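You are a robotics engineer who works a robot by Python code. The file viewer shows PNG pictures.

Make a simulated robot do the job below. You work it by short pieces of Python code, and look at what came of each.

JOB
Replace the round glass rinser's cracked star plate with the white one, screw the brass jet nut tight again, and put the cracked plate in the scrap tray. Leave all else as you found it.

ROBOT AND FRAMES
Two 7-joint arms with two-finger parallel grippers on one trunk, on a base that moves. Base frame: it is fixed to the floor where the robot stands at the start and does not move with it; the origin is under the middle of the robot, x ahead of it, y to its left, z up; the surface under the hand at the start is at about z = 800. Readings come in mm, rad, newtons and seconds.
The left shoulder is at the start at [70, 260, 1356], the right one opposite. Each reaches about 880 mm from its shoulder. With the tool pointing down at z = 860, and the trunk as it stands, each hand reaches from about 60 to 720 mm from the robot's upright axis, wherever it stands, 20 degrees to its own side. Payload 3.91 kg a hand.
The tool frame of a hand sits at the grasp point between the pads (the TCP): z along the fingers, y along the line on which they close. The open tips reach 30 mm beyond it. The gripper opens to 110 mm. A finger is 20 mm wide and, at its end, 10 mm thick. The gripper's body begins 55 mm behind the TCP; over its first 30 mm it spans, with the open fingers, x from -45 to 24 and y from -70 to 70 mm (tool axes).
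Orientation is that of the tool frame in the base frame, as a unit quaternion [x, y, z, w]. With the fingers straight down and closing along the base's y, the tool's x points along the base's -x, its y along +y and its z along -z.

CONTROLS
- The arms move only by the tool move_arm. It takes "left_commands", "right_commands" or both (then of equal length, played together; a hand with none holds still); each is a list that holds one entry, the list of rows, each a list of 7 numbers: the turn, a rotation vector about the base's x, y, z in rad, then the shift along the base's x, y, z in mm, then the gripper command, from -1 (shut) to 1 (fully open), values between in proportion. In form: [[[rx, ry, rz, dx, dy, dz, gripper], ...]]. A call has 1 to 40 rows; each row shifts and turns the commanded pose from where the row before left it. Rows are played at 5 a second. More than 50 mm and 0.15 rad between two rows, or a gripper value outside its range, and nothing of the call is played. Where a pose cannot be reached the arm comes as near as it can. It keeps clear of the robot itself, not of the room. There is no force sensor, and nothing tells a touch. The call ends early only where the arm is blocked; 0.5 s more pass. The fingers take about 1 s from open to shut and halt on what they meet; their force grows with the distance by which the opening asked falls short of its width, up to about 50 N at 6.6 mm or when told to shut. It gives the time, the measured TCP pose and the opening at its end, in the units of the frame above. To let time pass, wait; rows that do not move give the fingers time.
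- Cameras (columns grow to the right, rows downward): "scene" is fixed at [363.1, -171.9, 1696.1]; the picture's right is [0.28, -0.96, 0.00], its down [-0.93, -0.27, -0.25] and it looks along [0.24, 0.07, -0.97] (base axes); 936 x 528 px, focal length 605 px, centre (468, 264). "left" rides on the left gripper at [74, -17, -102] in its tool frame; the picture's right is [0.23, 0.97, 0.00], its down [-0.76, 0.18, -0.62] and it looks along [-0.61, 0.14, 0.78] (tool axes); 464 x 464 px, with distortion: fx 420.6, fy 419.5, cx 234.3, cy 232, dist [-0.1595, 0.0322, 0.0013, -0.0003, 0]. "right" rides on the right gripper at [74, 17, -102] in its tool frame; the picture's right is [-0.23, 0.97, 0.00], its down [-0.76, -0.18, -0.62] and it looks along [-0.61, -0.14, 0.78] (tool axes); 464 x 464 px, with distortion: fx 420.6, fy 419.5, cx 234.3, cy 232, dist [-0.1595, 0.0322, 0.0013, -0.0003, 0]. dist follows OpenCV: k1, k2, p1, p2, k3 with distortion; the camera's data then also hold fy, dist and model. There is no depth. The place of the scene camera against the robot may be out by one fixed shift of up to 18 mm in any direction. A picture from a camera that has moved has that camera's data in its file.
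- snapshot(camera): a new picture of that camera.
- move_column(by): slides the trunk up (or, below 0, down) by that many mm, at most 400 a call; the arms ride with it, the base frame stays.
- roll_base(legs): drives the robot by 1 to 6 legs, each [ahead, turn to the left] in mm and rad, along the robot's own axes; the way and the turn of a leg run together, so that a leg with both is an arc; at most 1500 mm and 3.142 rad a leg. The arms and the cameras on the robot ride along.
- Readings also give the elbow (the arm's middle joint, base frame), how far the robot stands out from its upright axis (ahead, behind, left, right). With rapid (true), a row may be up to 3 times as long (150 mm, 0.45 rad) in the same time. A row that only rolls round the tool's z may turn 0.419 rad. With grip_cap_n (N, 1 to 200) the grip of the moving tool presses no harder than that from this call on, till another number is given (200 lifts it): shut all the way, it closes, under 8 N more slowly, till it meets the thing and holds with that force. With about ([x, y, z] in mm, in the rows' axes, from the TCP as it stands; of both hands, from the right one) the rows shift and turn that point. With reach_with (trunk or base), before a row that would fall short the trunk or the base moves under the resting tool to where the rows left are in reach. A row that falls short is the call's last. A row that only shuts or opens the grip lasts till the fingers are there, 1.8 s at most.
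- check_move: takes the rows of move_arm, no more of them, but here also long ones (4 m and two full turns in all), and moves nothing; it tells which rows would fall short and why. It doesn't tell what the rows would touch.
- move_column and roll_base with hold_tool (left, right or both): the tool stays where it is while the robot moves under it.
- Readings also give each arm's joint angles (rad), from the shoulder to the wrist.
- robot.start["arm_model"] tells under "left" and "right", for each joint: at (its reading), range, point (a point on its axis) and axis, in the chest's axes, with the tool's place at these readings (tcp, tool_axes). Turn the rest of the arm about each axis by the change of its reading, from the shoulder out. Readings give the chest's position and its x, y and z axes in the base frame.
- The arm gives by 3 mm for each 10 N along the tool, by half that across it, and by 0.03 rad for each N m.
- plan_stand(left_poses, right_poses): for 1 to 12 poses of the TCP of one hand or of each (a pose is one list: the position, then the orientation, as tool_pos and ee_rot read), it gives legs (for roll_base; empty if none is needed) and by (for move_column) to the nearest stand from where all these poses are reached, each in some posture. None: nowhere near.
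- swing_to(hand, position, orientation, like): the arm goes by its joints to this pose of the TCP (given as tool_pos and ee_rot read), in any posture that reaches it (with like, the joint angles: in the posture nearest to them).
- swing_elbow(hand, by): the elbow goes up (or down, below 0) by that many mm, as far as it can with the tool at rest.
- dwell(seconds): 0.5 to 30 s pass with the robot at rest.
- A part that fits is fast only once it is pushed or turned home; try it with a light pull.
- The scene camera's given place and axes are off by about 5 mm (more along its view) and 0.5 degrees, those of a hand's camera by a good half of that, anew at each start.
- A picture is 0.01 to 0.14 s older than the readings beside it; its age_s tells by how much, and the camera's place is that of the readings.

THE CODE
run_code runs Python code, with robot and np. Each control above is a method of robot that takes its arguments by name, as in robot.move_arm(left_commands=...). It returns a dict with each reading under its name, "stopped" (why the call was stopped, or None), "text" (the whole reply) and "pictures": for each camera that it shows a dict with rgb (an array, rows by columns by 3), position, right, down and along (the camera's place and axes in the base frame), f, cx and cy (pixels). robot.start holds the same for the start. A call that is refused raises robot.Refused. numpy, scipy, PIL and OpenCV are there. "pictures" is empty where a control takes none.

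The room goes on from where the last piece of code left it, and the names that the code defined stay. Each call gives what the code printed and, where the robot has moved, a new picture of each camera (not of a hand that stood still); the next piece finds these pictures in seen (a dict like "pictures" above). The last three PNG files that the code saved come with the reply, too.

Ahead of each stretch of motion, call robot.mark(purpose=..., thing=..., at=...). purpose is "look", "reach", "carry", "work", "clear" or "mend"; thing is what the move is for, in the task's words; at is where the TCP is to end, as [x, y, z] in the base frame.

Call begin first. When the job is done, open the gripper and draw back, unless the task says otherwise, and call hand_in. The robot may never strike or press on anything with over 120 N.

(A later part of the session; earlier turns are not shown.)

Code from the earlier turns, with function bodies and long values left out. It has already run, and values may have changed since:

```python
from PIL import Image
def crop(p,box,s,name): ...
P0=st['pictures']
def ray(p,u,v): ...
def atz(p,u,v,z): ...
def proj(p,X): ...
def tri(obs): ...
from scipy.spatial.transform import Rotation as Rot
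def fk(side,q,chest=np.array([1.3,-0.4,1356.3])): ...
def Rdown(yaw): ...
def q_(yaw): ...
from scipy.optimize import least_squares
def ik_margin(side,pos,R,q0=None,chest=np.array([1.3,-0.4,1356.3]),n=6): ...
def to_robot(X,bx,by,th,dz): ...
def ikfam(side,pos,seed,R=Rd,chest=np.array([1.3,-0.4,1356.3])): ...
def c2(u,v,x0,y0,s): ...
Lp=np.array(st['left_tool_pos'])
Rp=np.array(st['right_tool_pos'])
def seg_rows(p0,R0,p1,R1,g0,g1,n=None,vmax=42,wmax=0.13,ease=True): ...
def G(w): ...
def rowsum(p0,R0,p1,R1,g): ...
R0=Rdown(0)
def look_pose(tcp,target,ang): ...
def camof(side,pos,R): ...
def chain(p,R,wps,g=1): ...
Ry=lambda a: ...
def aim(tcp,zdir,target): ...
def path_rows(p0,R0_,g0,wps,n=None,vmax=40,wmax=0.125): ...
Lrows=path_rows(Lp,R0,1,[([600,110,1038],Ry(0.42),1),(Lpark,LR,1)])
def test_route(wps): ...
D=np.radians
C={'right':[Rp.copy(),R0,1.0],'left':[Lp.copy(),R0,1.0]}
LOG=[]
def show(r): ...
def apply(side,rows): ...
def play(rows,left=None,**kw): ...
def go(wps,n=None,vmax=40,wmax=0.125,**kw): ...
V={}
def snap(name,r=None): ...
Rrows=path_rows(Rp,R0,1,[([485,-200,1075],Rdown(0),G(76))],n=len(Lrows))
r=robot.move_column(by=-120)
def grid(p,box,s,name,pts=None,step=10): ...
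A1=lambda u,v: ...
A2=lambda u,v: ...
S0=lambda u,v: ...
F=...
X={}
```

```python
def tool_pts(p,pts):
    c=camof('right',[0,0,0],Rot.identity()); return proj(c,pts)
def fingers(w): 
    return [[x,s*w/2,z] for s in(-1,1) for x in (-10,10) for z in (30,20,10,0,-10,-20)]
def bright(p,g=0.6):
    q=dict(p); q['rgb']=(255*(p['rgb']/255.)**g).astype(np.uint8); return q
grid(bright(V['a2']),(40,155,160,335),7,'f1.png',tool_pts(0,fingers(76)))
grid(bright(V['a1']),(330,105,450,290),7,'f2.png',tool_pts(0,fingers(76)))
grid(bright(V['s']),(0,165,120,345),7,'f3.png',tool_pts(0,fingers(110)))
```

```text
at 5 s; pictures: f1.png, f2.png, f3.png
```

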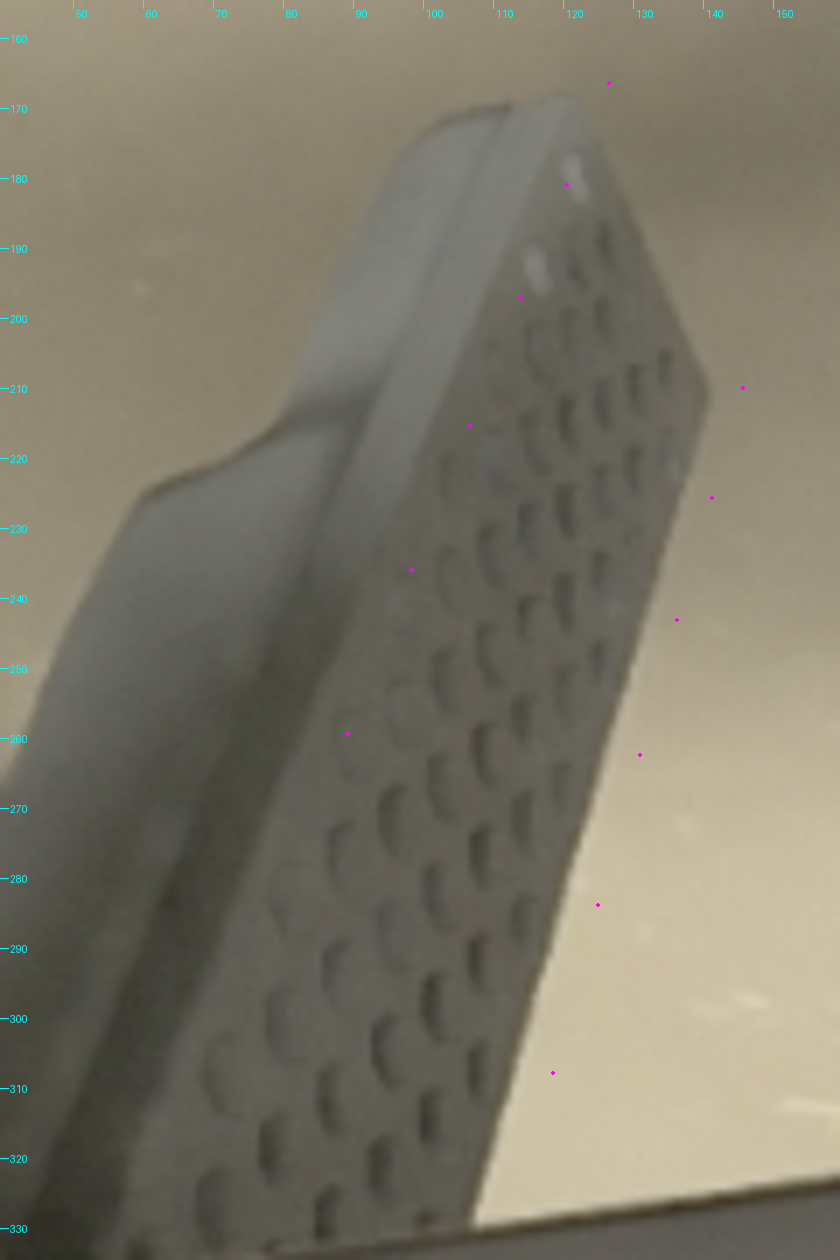

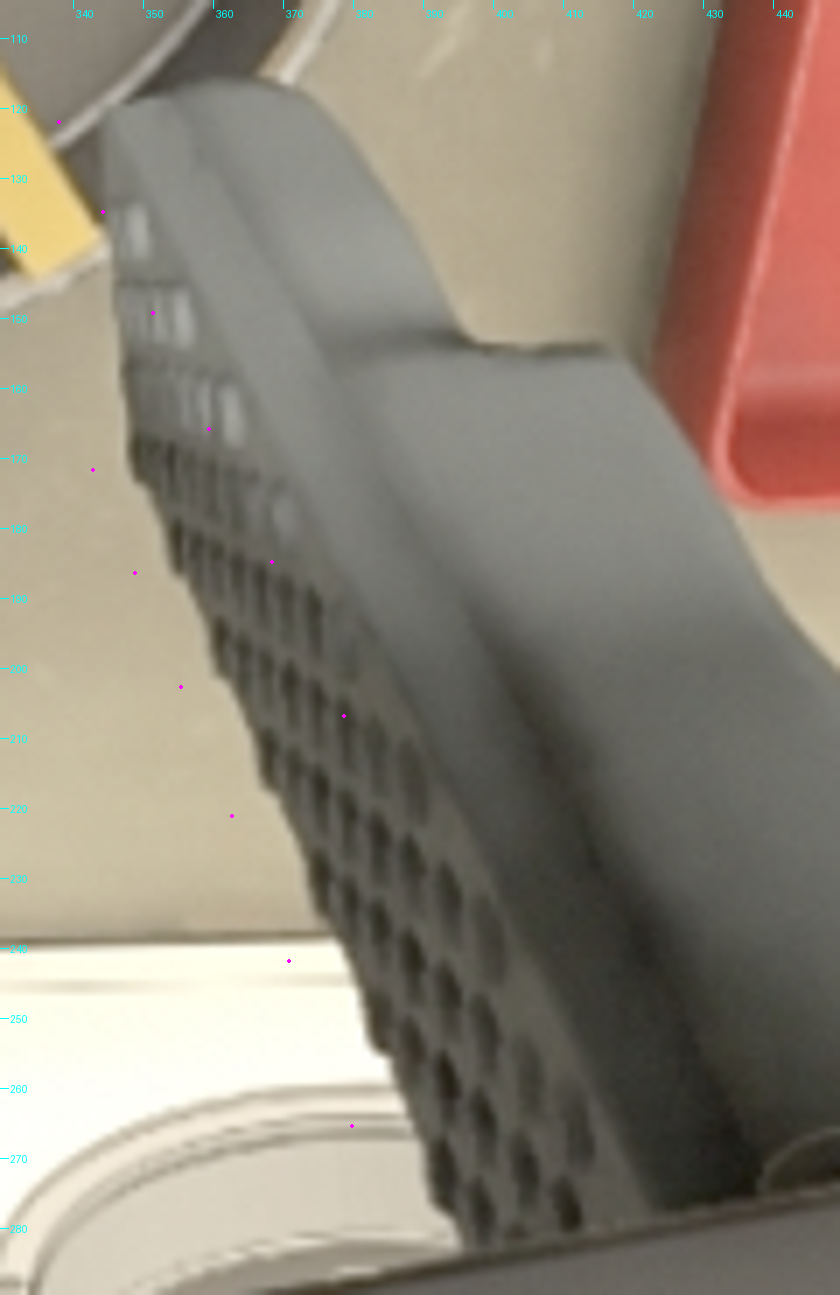

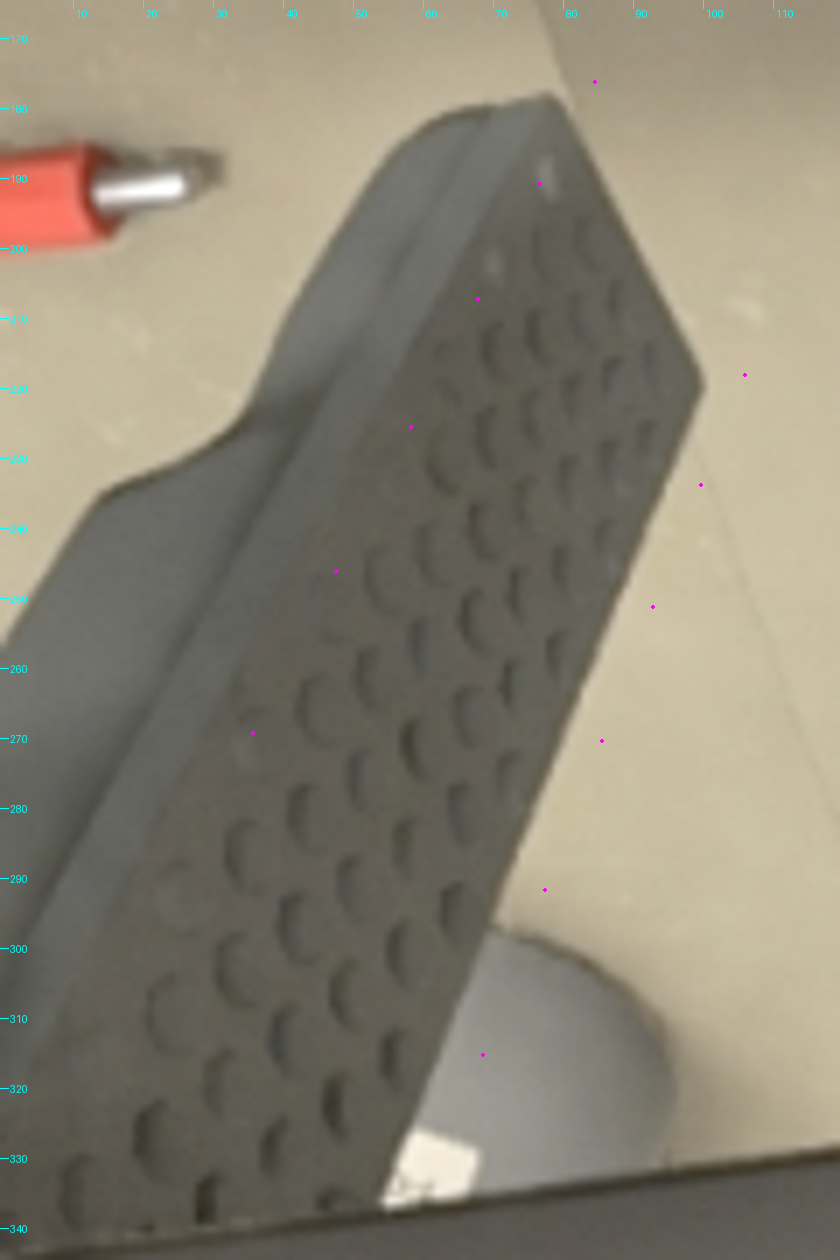

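```python
grid(bright(V['s']),(375,95,464,200),9,'f3.png',tool_pts(0,fingers(110)))
CAM0=camof('right',[0,0,0],Rot.identity())
Mc=np.stack([CAM0['right'],CAM0['down'],CAM0['along']],1); u_,s_,v_=np.linalg.svd(Mc); Mc=u_@v_
def mount(m):
    return np.array([74,17,-102.])+m[:3], Rot.from_rotvec(m[3:6]).as_matrix()@Mc
def cam_at(m,pos,R):
    t,M=mount(m); Rm=R.as_matrix(); W=Rm@M
    c={k:CAM0[k] for k in('f','fy','cx','cy','dist')}
    c.update(position=np.array(pos)+Rm@t,right=W[:,0],down=W[:,1],along=W[:,2]); return c
FO=[(76,-1,10,(121.8,167.8)),(76,-1,-10,(141,211)),(76,1,10,(344.3,119.6)),(76,1,-10,(348,171.5)),
    (110,-1,10,(78.6,177.8)),(110,-1,-10,(100.3,219.5)),(110,1,10,(394.9,110.1))]
def fres(m,e):
    c=cam_at(m,[0,0,0],Rot.identity())
    return np.concatenate([(proj(c,[[x*(1+e[1]/10),s*(w/2+e[0]),30+e[2]]])[0]-uv)/0.6 for w,s,x,uv in FO]+[[e[0]/1.0,e[1]/0.7,e[2]/0.5]])
s=least_squares(lambda z:np.r_[fres(z[:6],z[6:]),z[:3]/2.5,z[3:6]/0.005],np.zeros(9))
print(s.x.round(4),s.fun.round(1)); print(np.sqrt(np.diag(np.linalg.inv(s.jac.T@s.jac))).round(4))
m0=s.x[:6]
```

```text
[-2.0834e+00 -5.4590e-01  3.5353e+00 -1.0000e-03 -2.0000e-04  1.5000e-03
  9.1420e-01 -1.1560e-01 -1.4140e-01] [-0.7 -0.8  0.3  0.7 -0.6  0.8  0.9 -1.3 -0.1 -0.6  0.5  0.4 -0.3  0.8
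  0.9 -0.2 -0.3 -0.8 -0.2  1.4 -0.2 -0.   0.3]
[0.8575 0.7234 1.1546 0.004  0.0047 0.0025 0.3747 0.1266 0.4921]
at 5 s; pictures: f3.png
```

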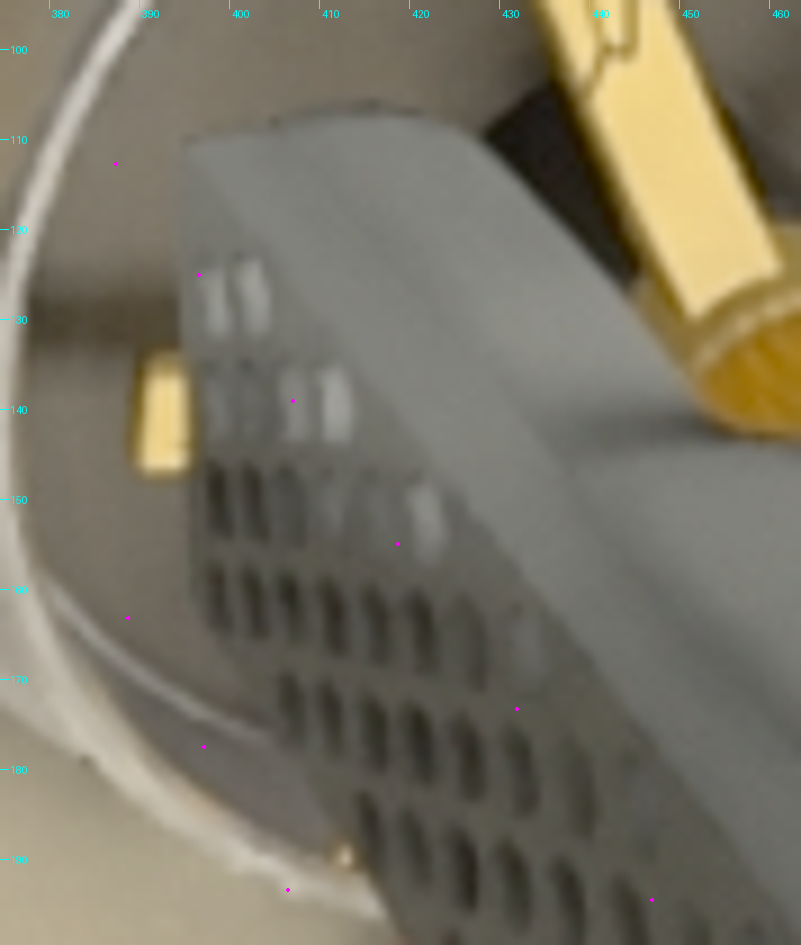

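```python
# plate params: cx,cy,zt,a0,Rt,hw,ztip,rr,zr
def armpt(P,k,sg,r,z):
    a=P[3]+k*np.pi/3; u=np.array([np.cos(a),np.sin(a)]);v=np.array([-u[1],u[0]])
    return np.r_[P[:2]+r*u+sg*P[5]*v,z]
# arm k: angle 19.6+60k ; 1 in picture(c1)=k3, c2=k2, c3=k1, c4=k0, c5=k5, c6=k4
OB=[]
for nm,(k,sg) in {'c1a':(3,1),'c1b':(3,-1),'c2a':(2,1),'c2b':(2,-1),'c3a':(1,1),'c3b':(1,-1),'c5a':(5,1),'c5b':(5,-1),'c6a':(4,1),'c6b':(4,-1)}.items():
    for n,uv in F[nm]: OB.append((n,('t',k,sg),uv))
OB+=[('a1',('t',0,1),A1(908,972)),('a1',('t',0,-1),A1(843,1016))]
for nm,sg in (('root1a',1),('root1b',-1)):
    for n,uv in F[nm]: OB.append((n,('r',3,sg),uv))
OB+=[('s',('r',3,1),c2(697,318,375,95,9)),('s',('r',3,-1),c2(783,268,375,95,9))]
for n,uv in F['tip']: OB.append((n,('n',),uv))
def mp(P,d):
    if d[0]=='t': return armpt(P,d[1],d[2],P[4],P[2])
    if d[0]=='r': return armpt(P,d[1],d[2],P[7],P[8])
    if d[0]=='n': return np.r_[P[:2],P[6]]
def pose_est(p):
    # mean of the TCP reading and the camera's given pose
    W=np.stack([p['right'],p['down'],p['along']],1); Rc=Rot.from_matrix(W@Mc.T)
    Rm=Rot.from_rotvec(0.5*(Rc*p['R'].inv()).as_rotvec())*p['R']
    return 0.5*(p['tcp']+p['position']-Rm.apply([74,17,-102.])),Rm
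def bundle(OB,P_init,sp=0.7,sr=0.003):
    names=sorted({o[0] for o in OB}); pe={n:pose_est(V[n]) for n in names}
    nP=len(P_init)
    def cams(z):
        return {n:cam_at(z[:6],pe[n][0]+z[9+nP+6*i:12+nP+6*i],Rot.from_rotvec(z[12+nP+6*i:15+nP+6*i])*pe[n][1]) for i,n in enumerate(names)}
    def res(z):
        P=z[9:9+nP];cs=cams(z);d=z[9+nP:].reshape(-1,6)
        return np.r_[np.concatenate([(proj(cs[n],mp(P,dd))[0]-uv)/0.4 for n,dd,uv in OB]),fres(z[:6],z[6:9]),z[:3]/2.5,z[3:6]/0.005,(d[:,:3]/sp).ravel(),(d[:,3:]/sr).ravel()]
    s=least_squares(res,np.r_[m0,0,0,0,P_init,np.zeros(6*len(names))],x_scale='jac')
    sd=np.sqrt(np.diag(np.linalg.inv(s.jac.T@s.jac)))
    np.set_printoptions(suppress=True,linewidth=150)
    print('mount',s.x[:9].round(4));print('P',s.x[9:9+nP].round(3));print('sd',sd[9:9+nP].round(2),'rms',(0.4*np.sqrt(np.mean(s.fun[:2*len(OB)]**2))).round(2))
    print({n:s.x[9+nP+6*i:15+nP+6*i].round(3).tolist() for i,n in enumerate(names)})
    return s.x[:6],s.x[9:9+nP],cams(s.x),s
m1,P,CS,s=bundle(OB,np.array([533,-155,845,D(19.6),62,5,885,14,848]))
print(np.degrees(P[3]))
def circ(c,r,z,n=60):
    t=np.linspace(0,2*np.pi,n,endpoint=False);return np.c_[c[0]+r*np.cos(t),c[1]+r*np.sin(t),np.full(n,z)]
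pts=np.r_[circ(P,13.5,P[6]-15),circ(P,13.5,P[6]-32)]
grid(V['a1'],(265,40,345,120),12,'a1.png',proj(CS['a1'],pts))
grid(V['a2'],(285,105,385,205),10,'a2.png',proj(CS['a2'],pts))
```

```text
mount [-2.2216 -0.2989  3.5407  0.0004  0.0007  0.0021  0.9107 -0.1207 -0.1409]
P [ 531.324 -157.242  848.433    0.388   62.287    4.709  887.289   14.567  852.87 ]
sd [1.28 0.69 2.27 0.   0.47 0.06 2.04 0.43 2.46] rms 0.3
{'a1': [-0.16, -0.553, 0.374, -0.0, 0.0, -0.0], 'a2': [0.129, 0.449, -0.122, 0.0, -0.001, 0.0], 's': [0.031, 0.104, -0.252, -0.001, 0.001, -0.0]}
22.247619080887993
at 5 s; pictures: a1.png, a2.png
```

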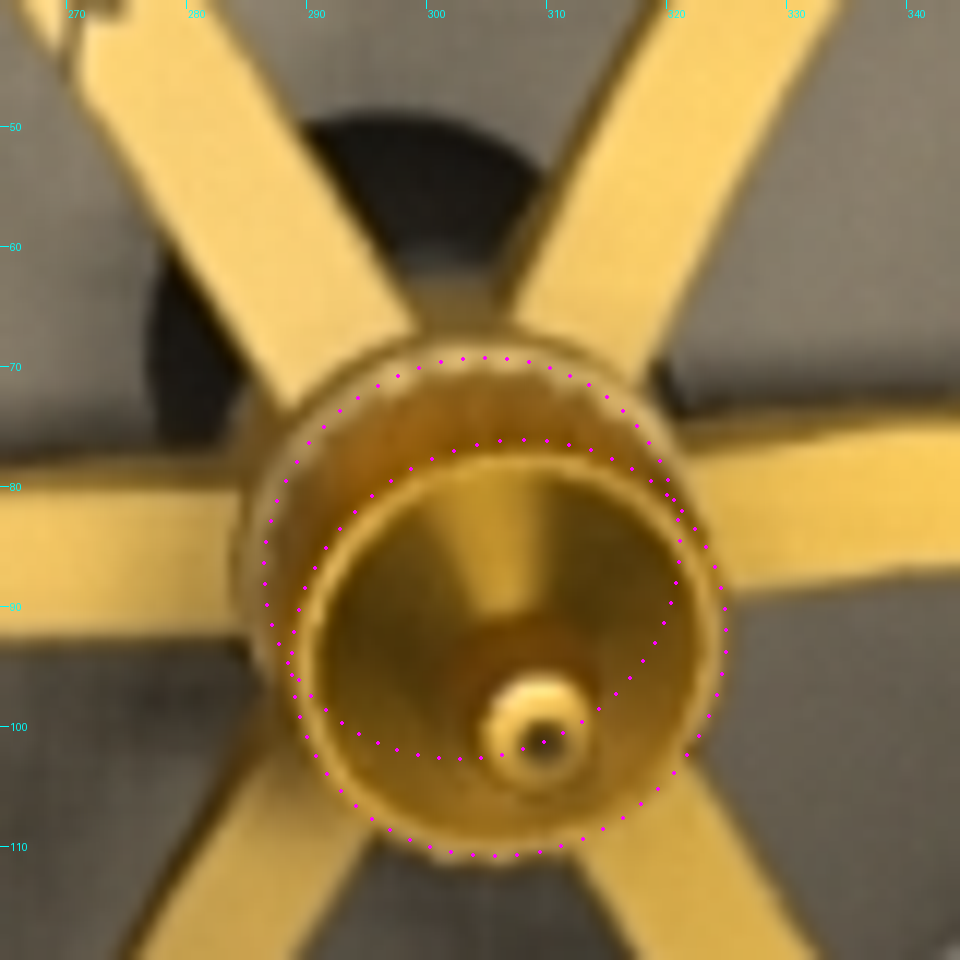

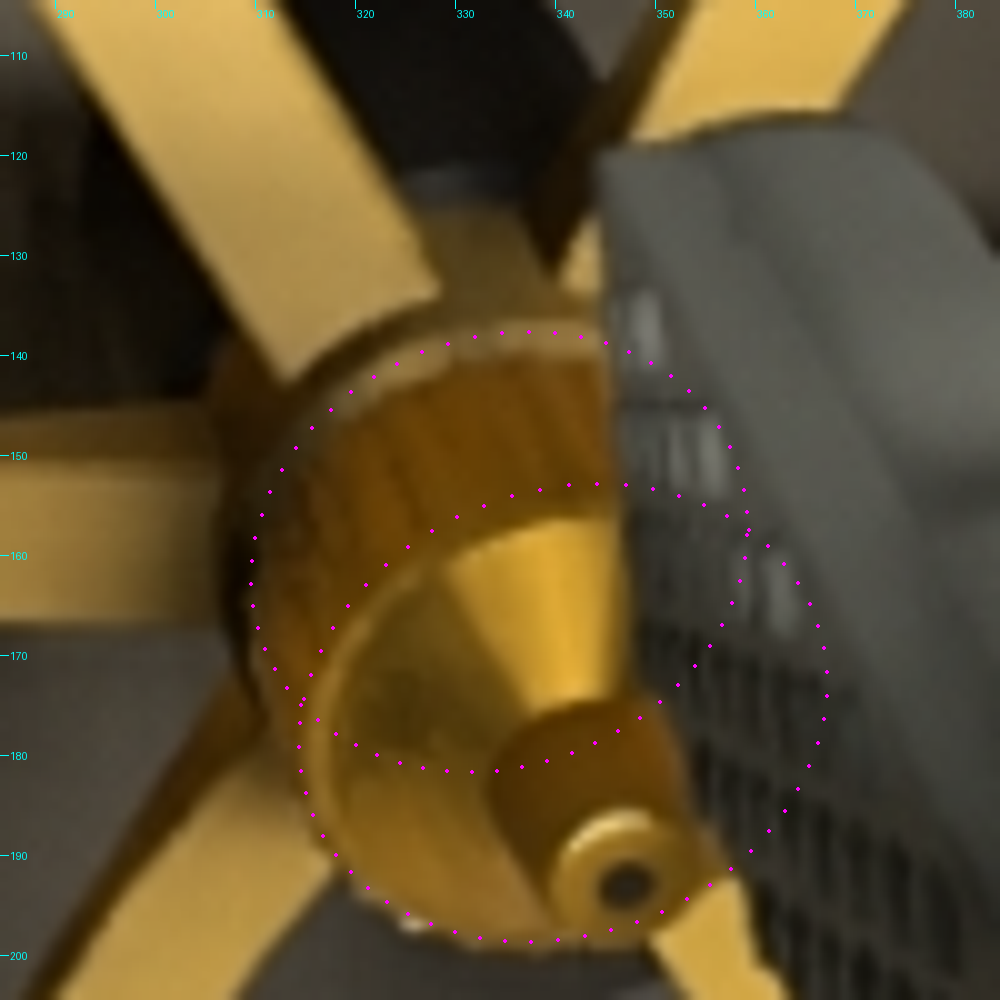

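```python
robot.mark(purpose='reach',thing='brass jet nut',at=[531.3,-157.2,889])
r=go([([520,-167,942],Rdown(0.15),G(60)),([531.3,-157.2,921],Rdown(0.2),G(48))],vmax=22)
print([l for l in r['text'].split('\n') if 'allow' in l])
p=snap('a3')
c=cam_at(m1,*pose_est(p))
def platepts(P): return np.array([mp(P,('t',k,sg)) for k in range(6) for sg in (1,-1)]+[mp(P,('r',k,sg)) for k in range(6) for sg in (1,-1)]+[mp(P,('n',))])
grid(p,(70,0,400,250),4,'a3.png',proj(c,platepts(P)),step=20)
```

```text
t 6.2 stopped None pos [532.4, -158.1, 922.9] w 48.0
  cmd [ 531.3 -157.2  921. ] err [ 1.1 -0.9  1.9] roterr [ 0.    -0.004  0.002] q [1.7, 0.332, -1.981, 1.667, -1.192, 0.086, 2.695] chest [0.1, 0.0, 1236.7]
["right joints allow a turn about the tool's z of: [0.349, -5.934]"]
at 6 s; pictures: scene, right, a3.png
```

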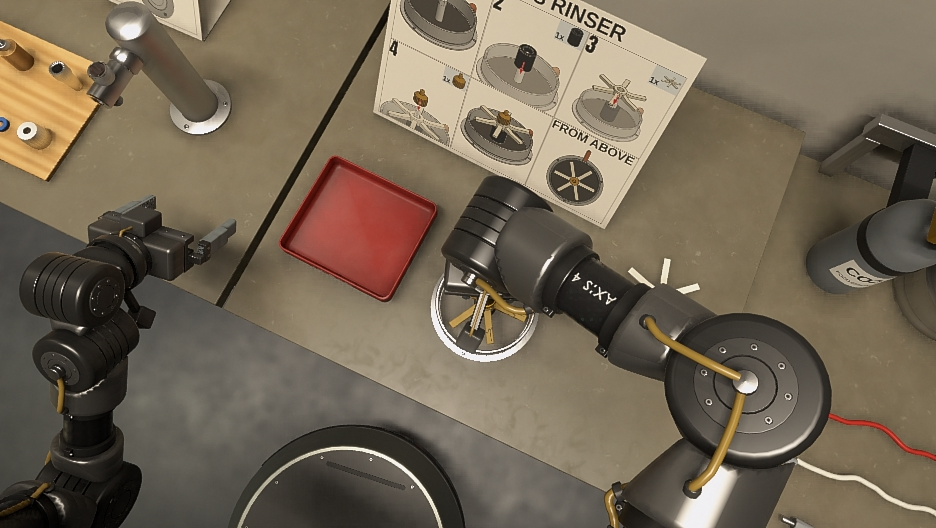

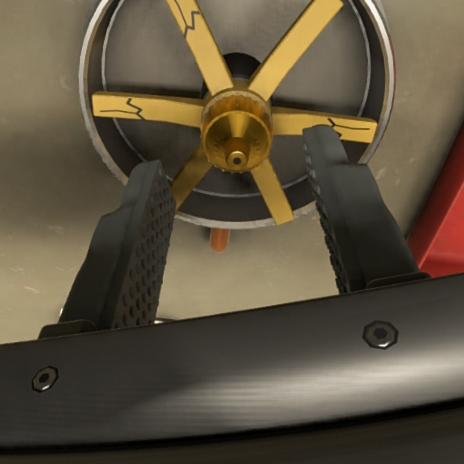

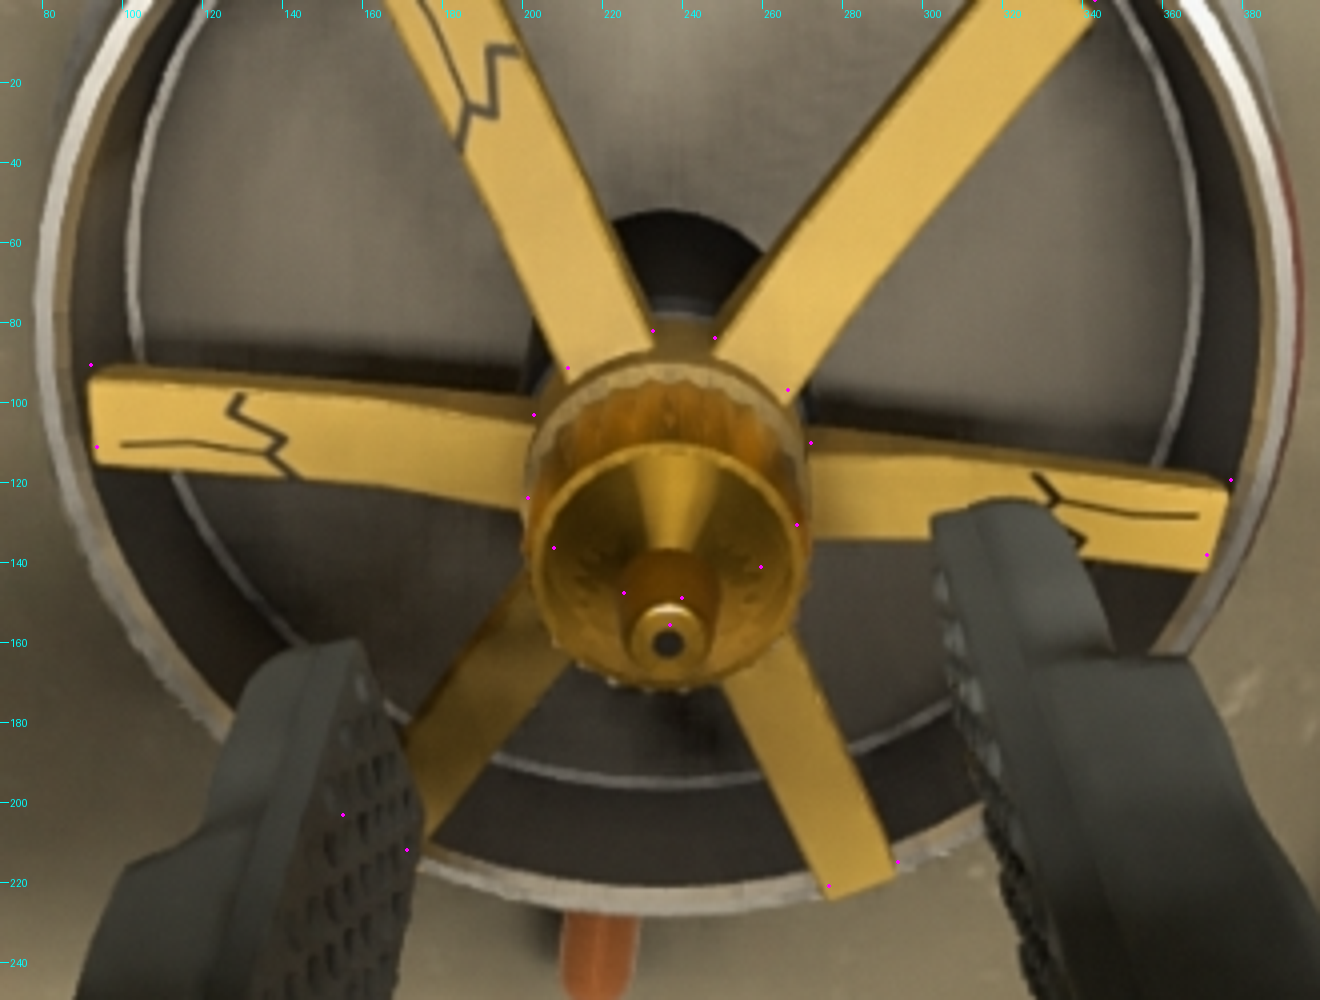

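```python
A3=lambda u,v:c2(u,v,70,0,4)
OB+=[('a3',('n',),A3(668,643)),('a3',('t',4,-1),A3(88,379)),('a3',('t',4,1),A3(97,464)),('a3',('t',1,1),A3(1229,492)),('a3',('t',1,-1),A3(1204,571)),
     ('a3',('t',0,1),A3(896,874)),('a3',('t',0,-1),A3(828,899)),('a3',('r',3,1),A3(569,381)),('a3',('r',3,-1),A3(654,345)),('a3',('r',2,1),A3(713,353)),('a3',('r',2,-1),A3(787,402))]
FO+=[(48,-1,10,A3(359,640)),(48,-1,-10,A3(426,818)),(48,1,10,A3(930,519))]
m1,P,CS,s=bundle(OB,P)
def tool_of(c,m):
    t,M=mount(m); W=np.stack([c['right'],c['down'],c['along']],1); Rm=W@M.T
    return c['position']-Rm@t,Rot.from_matrix(Rm)
tp,tR=tool_of(CS['a3'],m1); print('tool est',tp,(tR*C['right'][1].inv()).as_rotvec(), 'cmd',C['right'][0])
print('nut tip in tool',tR.inv().apply(mp(P,('n',))-tp))
for n in ('a1','a2','a3'): print(n,tool_of(CS[n],m1)[0]-V[n]['cmd'][0], V[n]['tcp']-V[n]['cmd'][0])
pts=np.r_[circ(P,13,P[6]-13.5),circ(P,13,P[6]-31.5),circ(P,P[7],P[6]-31.5)]
grid(V['a3'],(185,60,290,185),9,'a3.png',proj(CS['a3'],pts))
```

```text
mount [-2.2097 -0.3811  3.7949 -0.     -0.0001  0.0022  0.8309 -0.2109 -0.1528]
P [ 532.05  -157.257  848.336    0.388   62.359    4.752  887.26    14.447  852.147]
sd [0.88 0.48 1.59 0.   0.35 0.05 1.44 0.15 1.62] rms 0.31
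{'a1': [0.043, -0.596, 0.633, -0.0, -0.0, -0.0], 'a2': [0.514, 0.431, 0.125, 0.0, -0.002, 0.0], 'a3': [-0.758, 0.071, -0.468, 0.001, 0.001, 0.0], 's': [0.202, 0.093, -0.29, -0.001, 0.001, -0.001]}
tool est [ 532.59599497 -157.87487083  921.94338069] [ 0.00231422 -0.00185205  0.00308352] cmd [ 531.3 -157.2  921. ]
nut tip in tool [ 0.48933895  0.64975773 34.68324753]
a1 [ 0.52164692 -0.53512699  1.61044196] [-0.9 -0.1  0.4]
a2 [ 0.39473831 -1.30429834  1.07261005] [-0.8 -1.8  0.8]
a3 [ 1.29599497 -0.67487083  0.94338069] [ 1.1 -0.9  1.9]
at 6 s; pictures: a3.png
```

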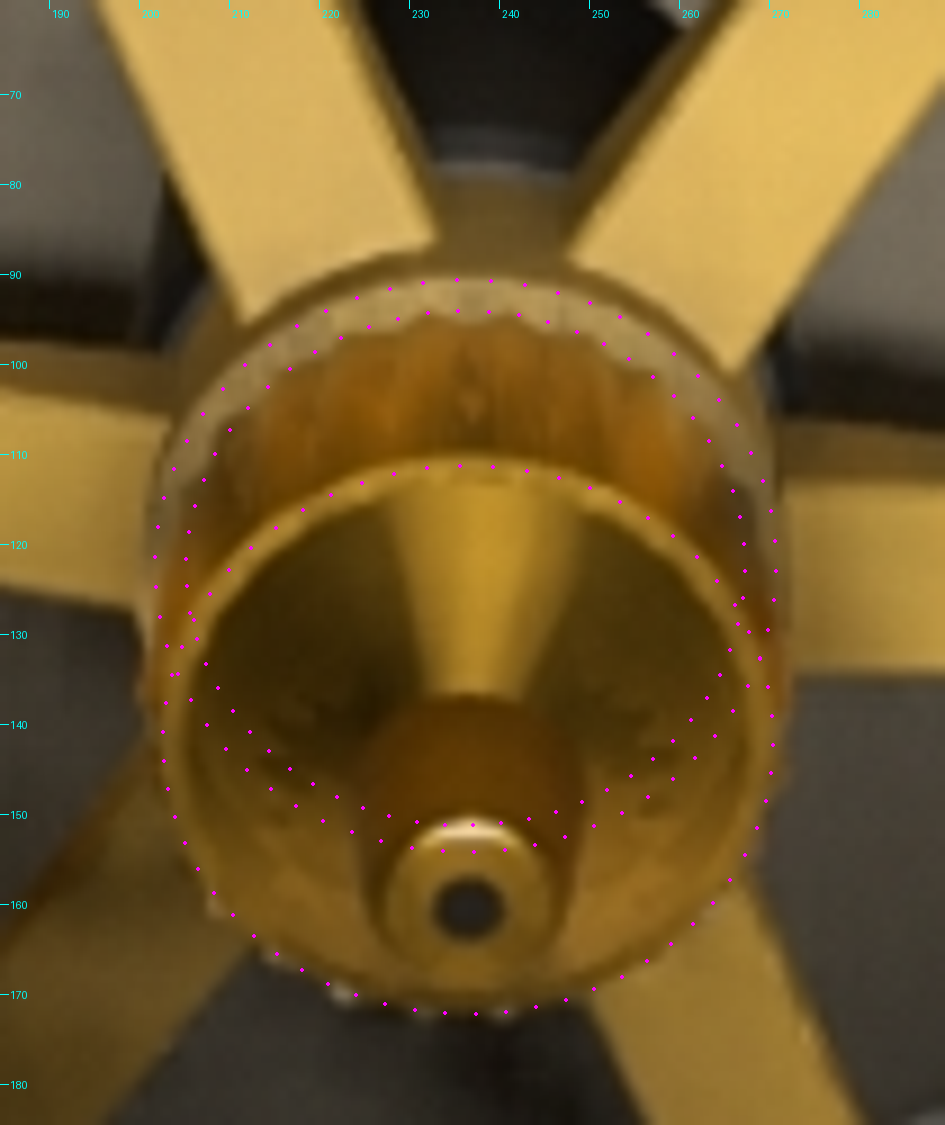

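```python
NUT=np.array([530.8,-156.6,887.7])
r=go([(NUT,Rdown(0.0),G(36))],n=5)
p=snap('b0')
r=play([[0,0,0,0,0,0,-1]])
print([l for l in r['text'].split('\n') if 'allow' in l])
p=snap('b1')
grid(V['b0'],(130,60,360,290),4,'b0.png',step=20)
grid(V['b1'],(130,60,360,290),4,'b1.png',step=20)
print(robot.check_move(right_commands=[[[0,0,5.75/15,0,0,0.1,-1]]*15])['text'])
```

```text
t 7.6 stopped None pos [531.1, -156.7, 887.7] w 35.8
  cmd [ 530.8 -156.6  887.7] err [ 0.3 -0.1  0. ] roterr [0.    0.002 0.   ] q [1.62, 0.325, -1.972, 1.62, -1.183, 0.03, 2.862] chest [0.3, 0.1, 1236.7]
t 8.2 stopped None pos [531.2, -157.2, 888.2] w 26.7
  cmd [ 530.8 -156.6  887.7] err [ 0.4 -0.6  0.5] roterr [ 0.     0.002 -0.006] q [1.62, 0.325, -1.97, 1.618, -1.187, 0.031, 2.864] chest [0.0, -0.1, 1236.7]
["right joints allow a turn about the tool's z of: [0.175, -6.109]"]
every row is in reach
at 8 s; pictures: scene, right, b0.png, b1.png
```

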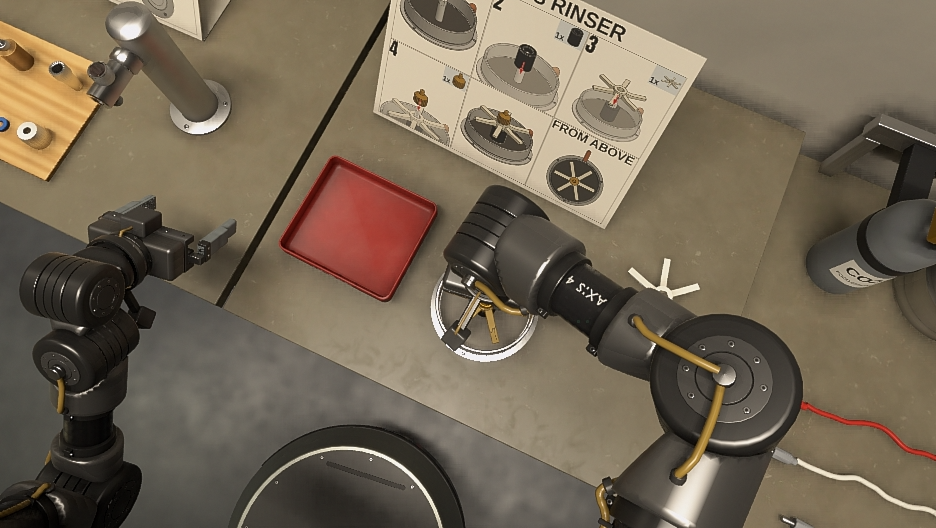

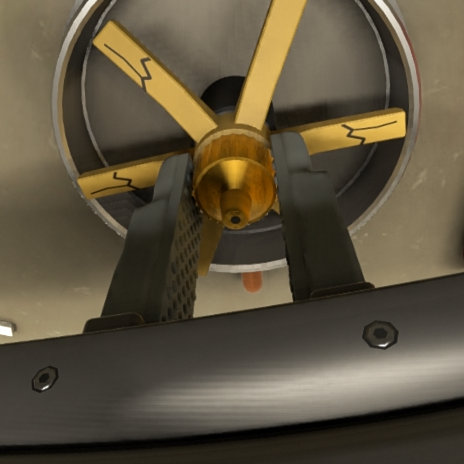

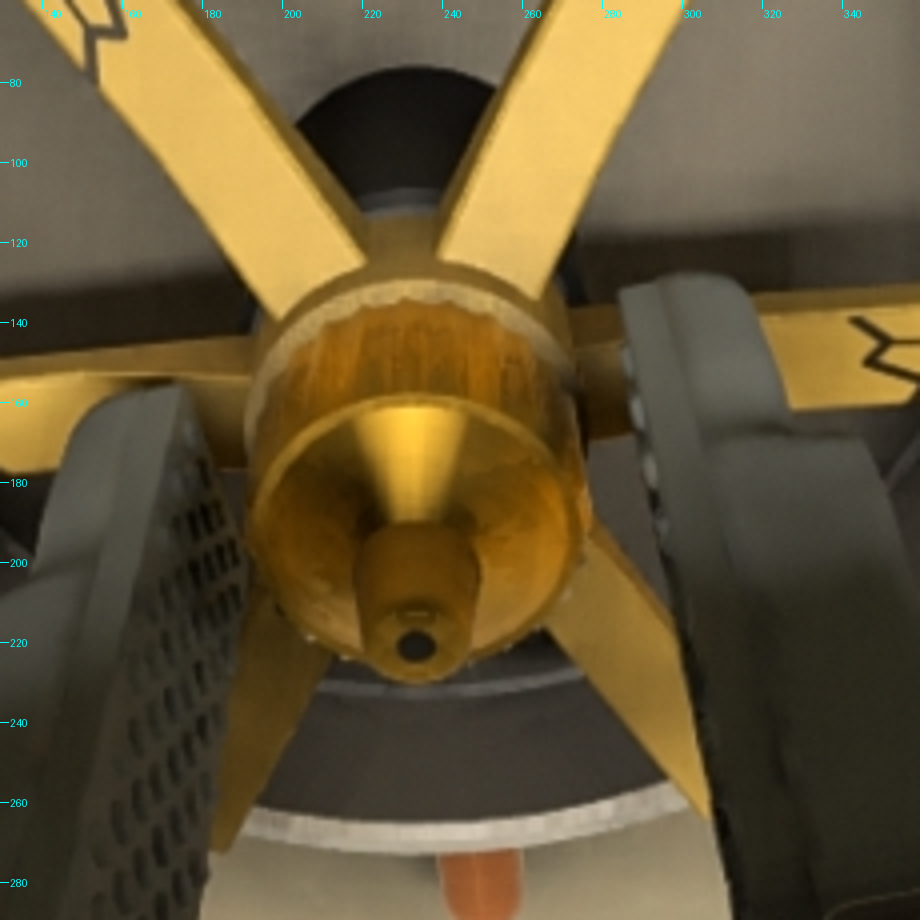

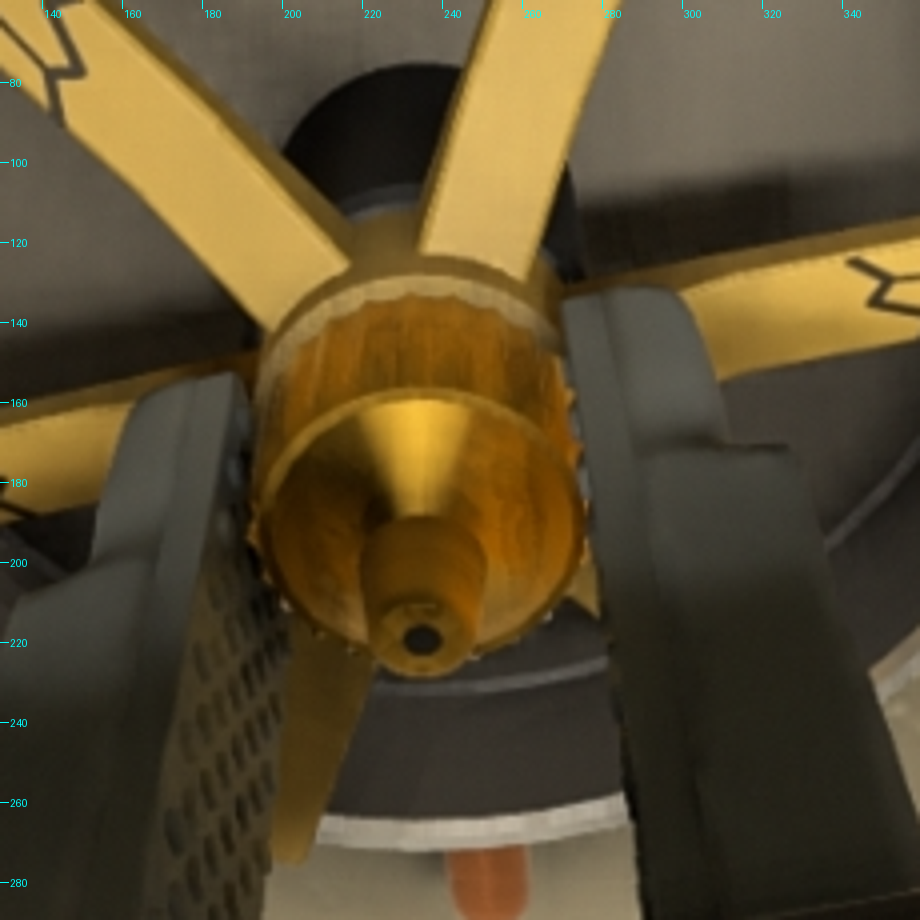

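```python
grid(V['b0'],(60,0,420,300),4,'b0.png',step=20)
grid(V['b1'],(60,0,420,300),4,'b1.png',step=20)
a=Image.fromarray(bright(V['b0'],0.7)['rgb']).crop((180,110,290,240)).resize((880,1040),Image.BICUBIC)
b=Image.fromarray(bright(V['b1'],0.7)['rgb']).crop((180,110,290,240)).resize((880,1040),Image.BICUBIC)
Image.fromarray(np.hstack([a,b])).save('bb.png')
```

```text
at 8 s; pictures: b0.png, b1.png, bb.png
```

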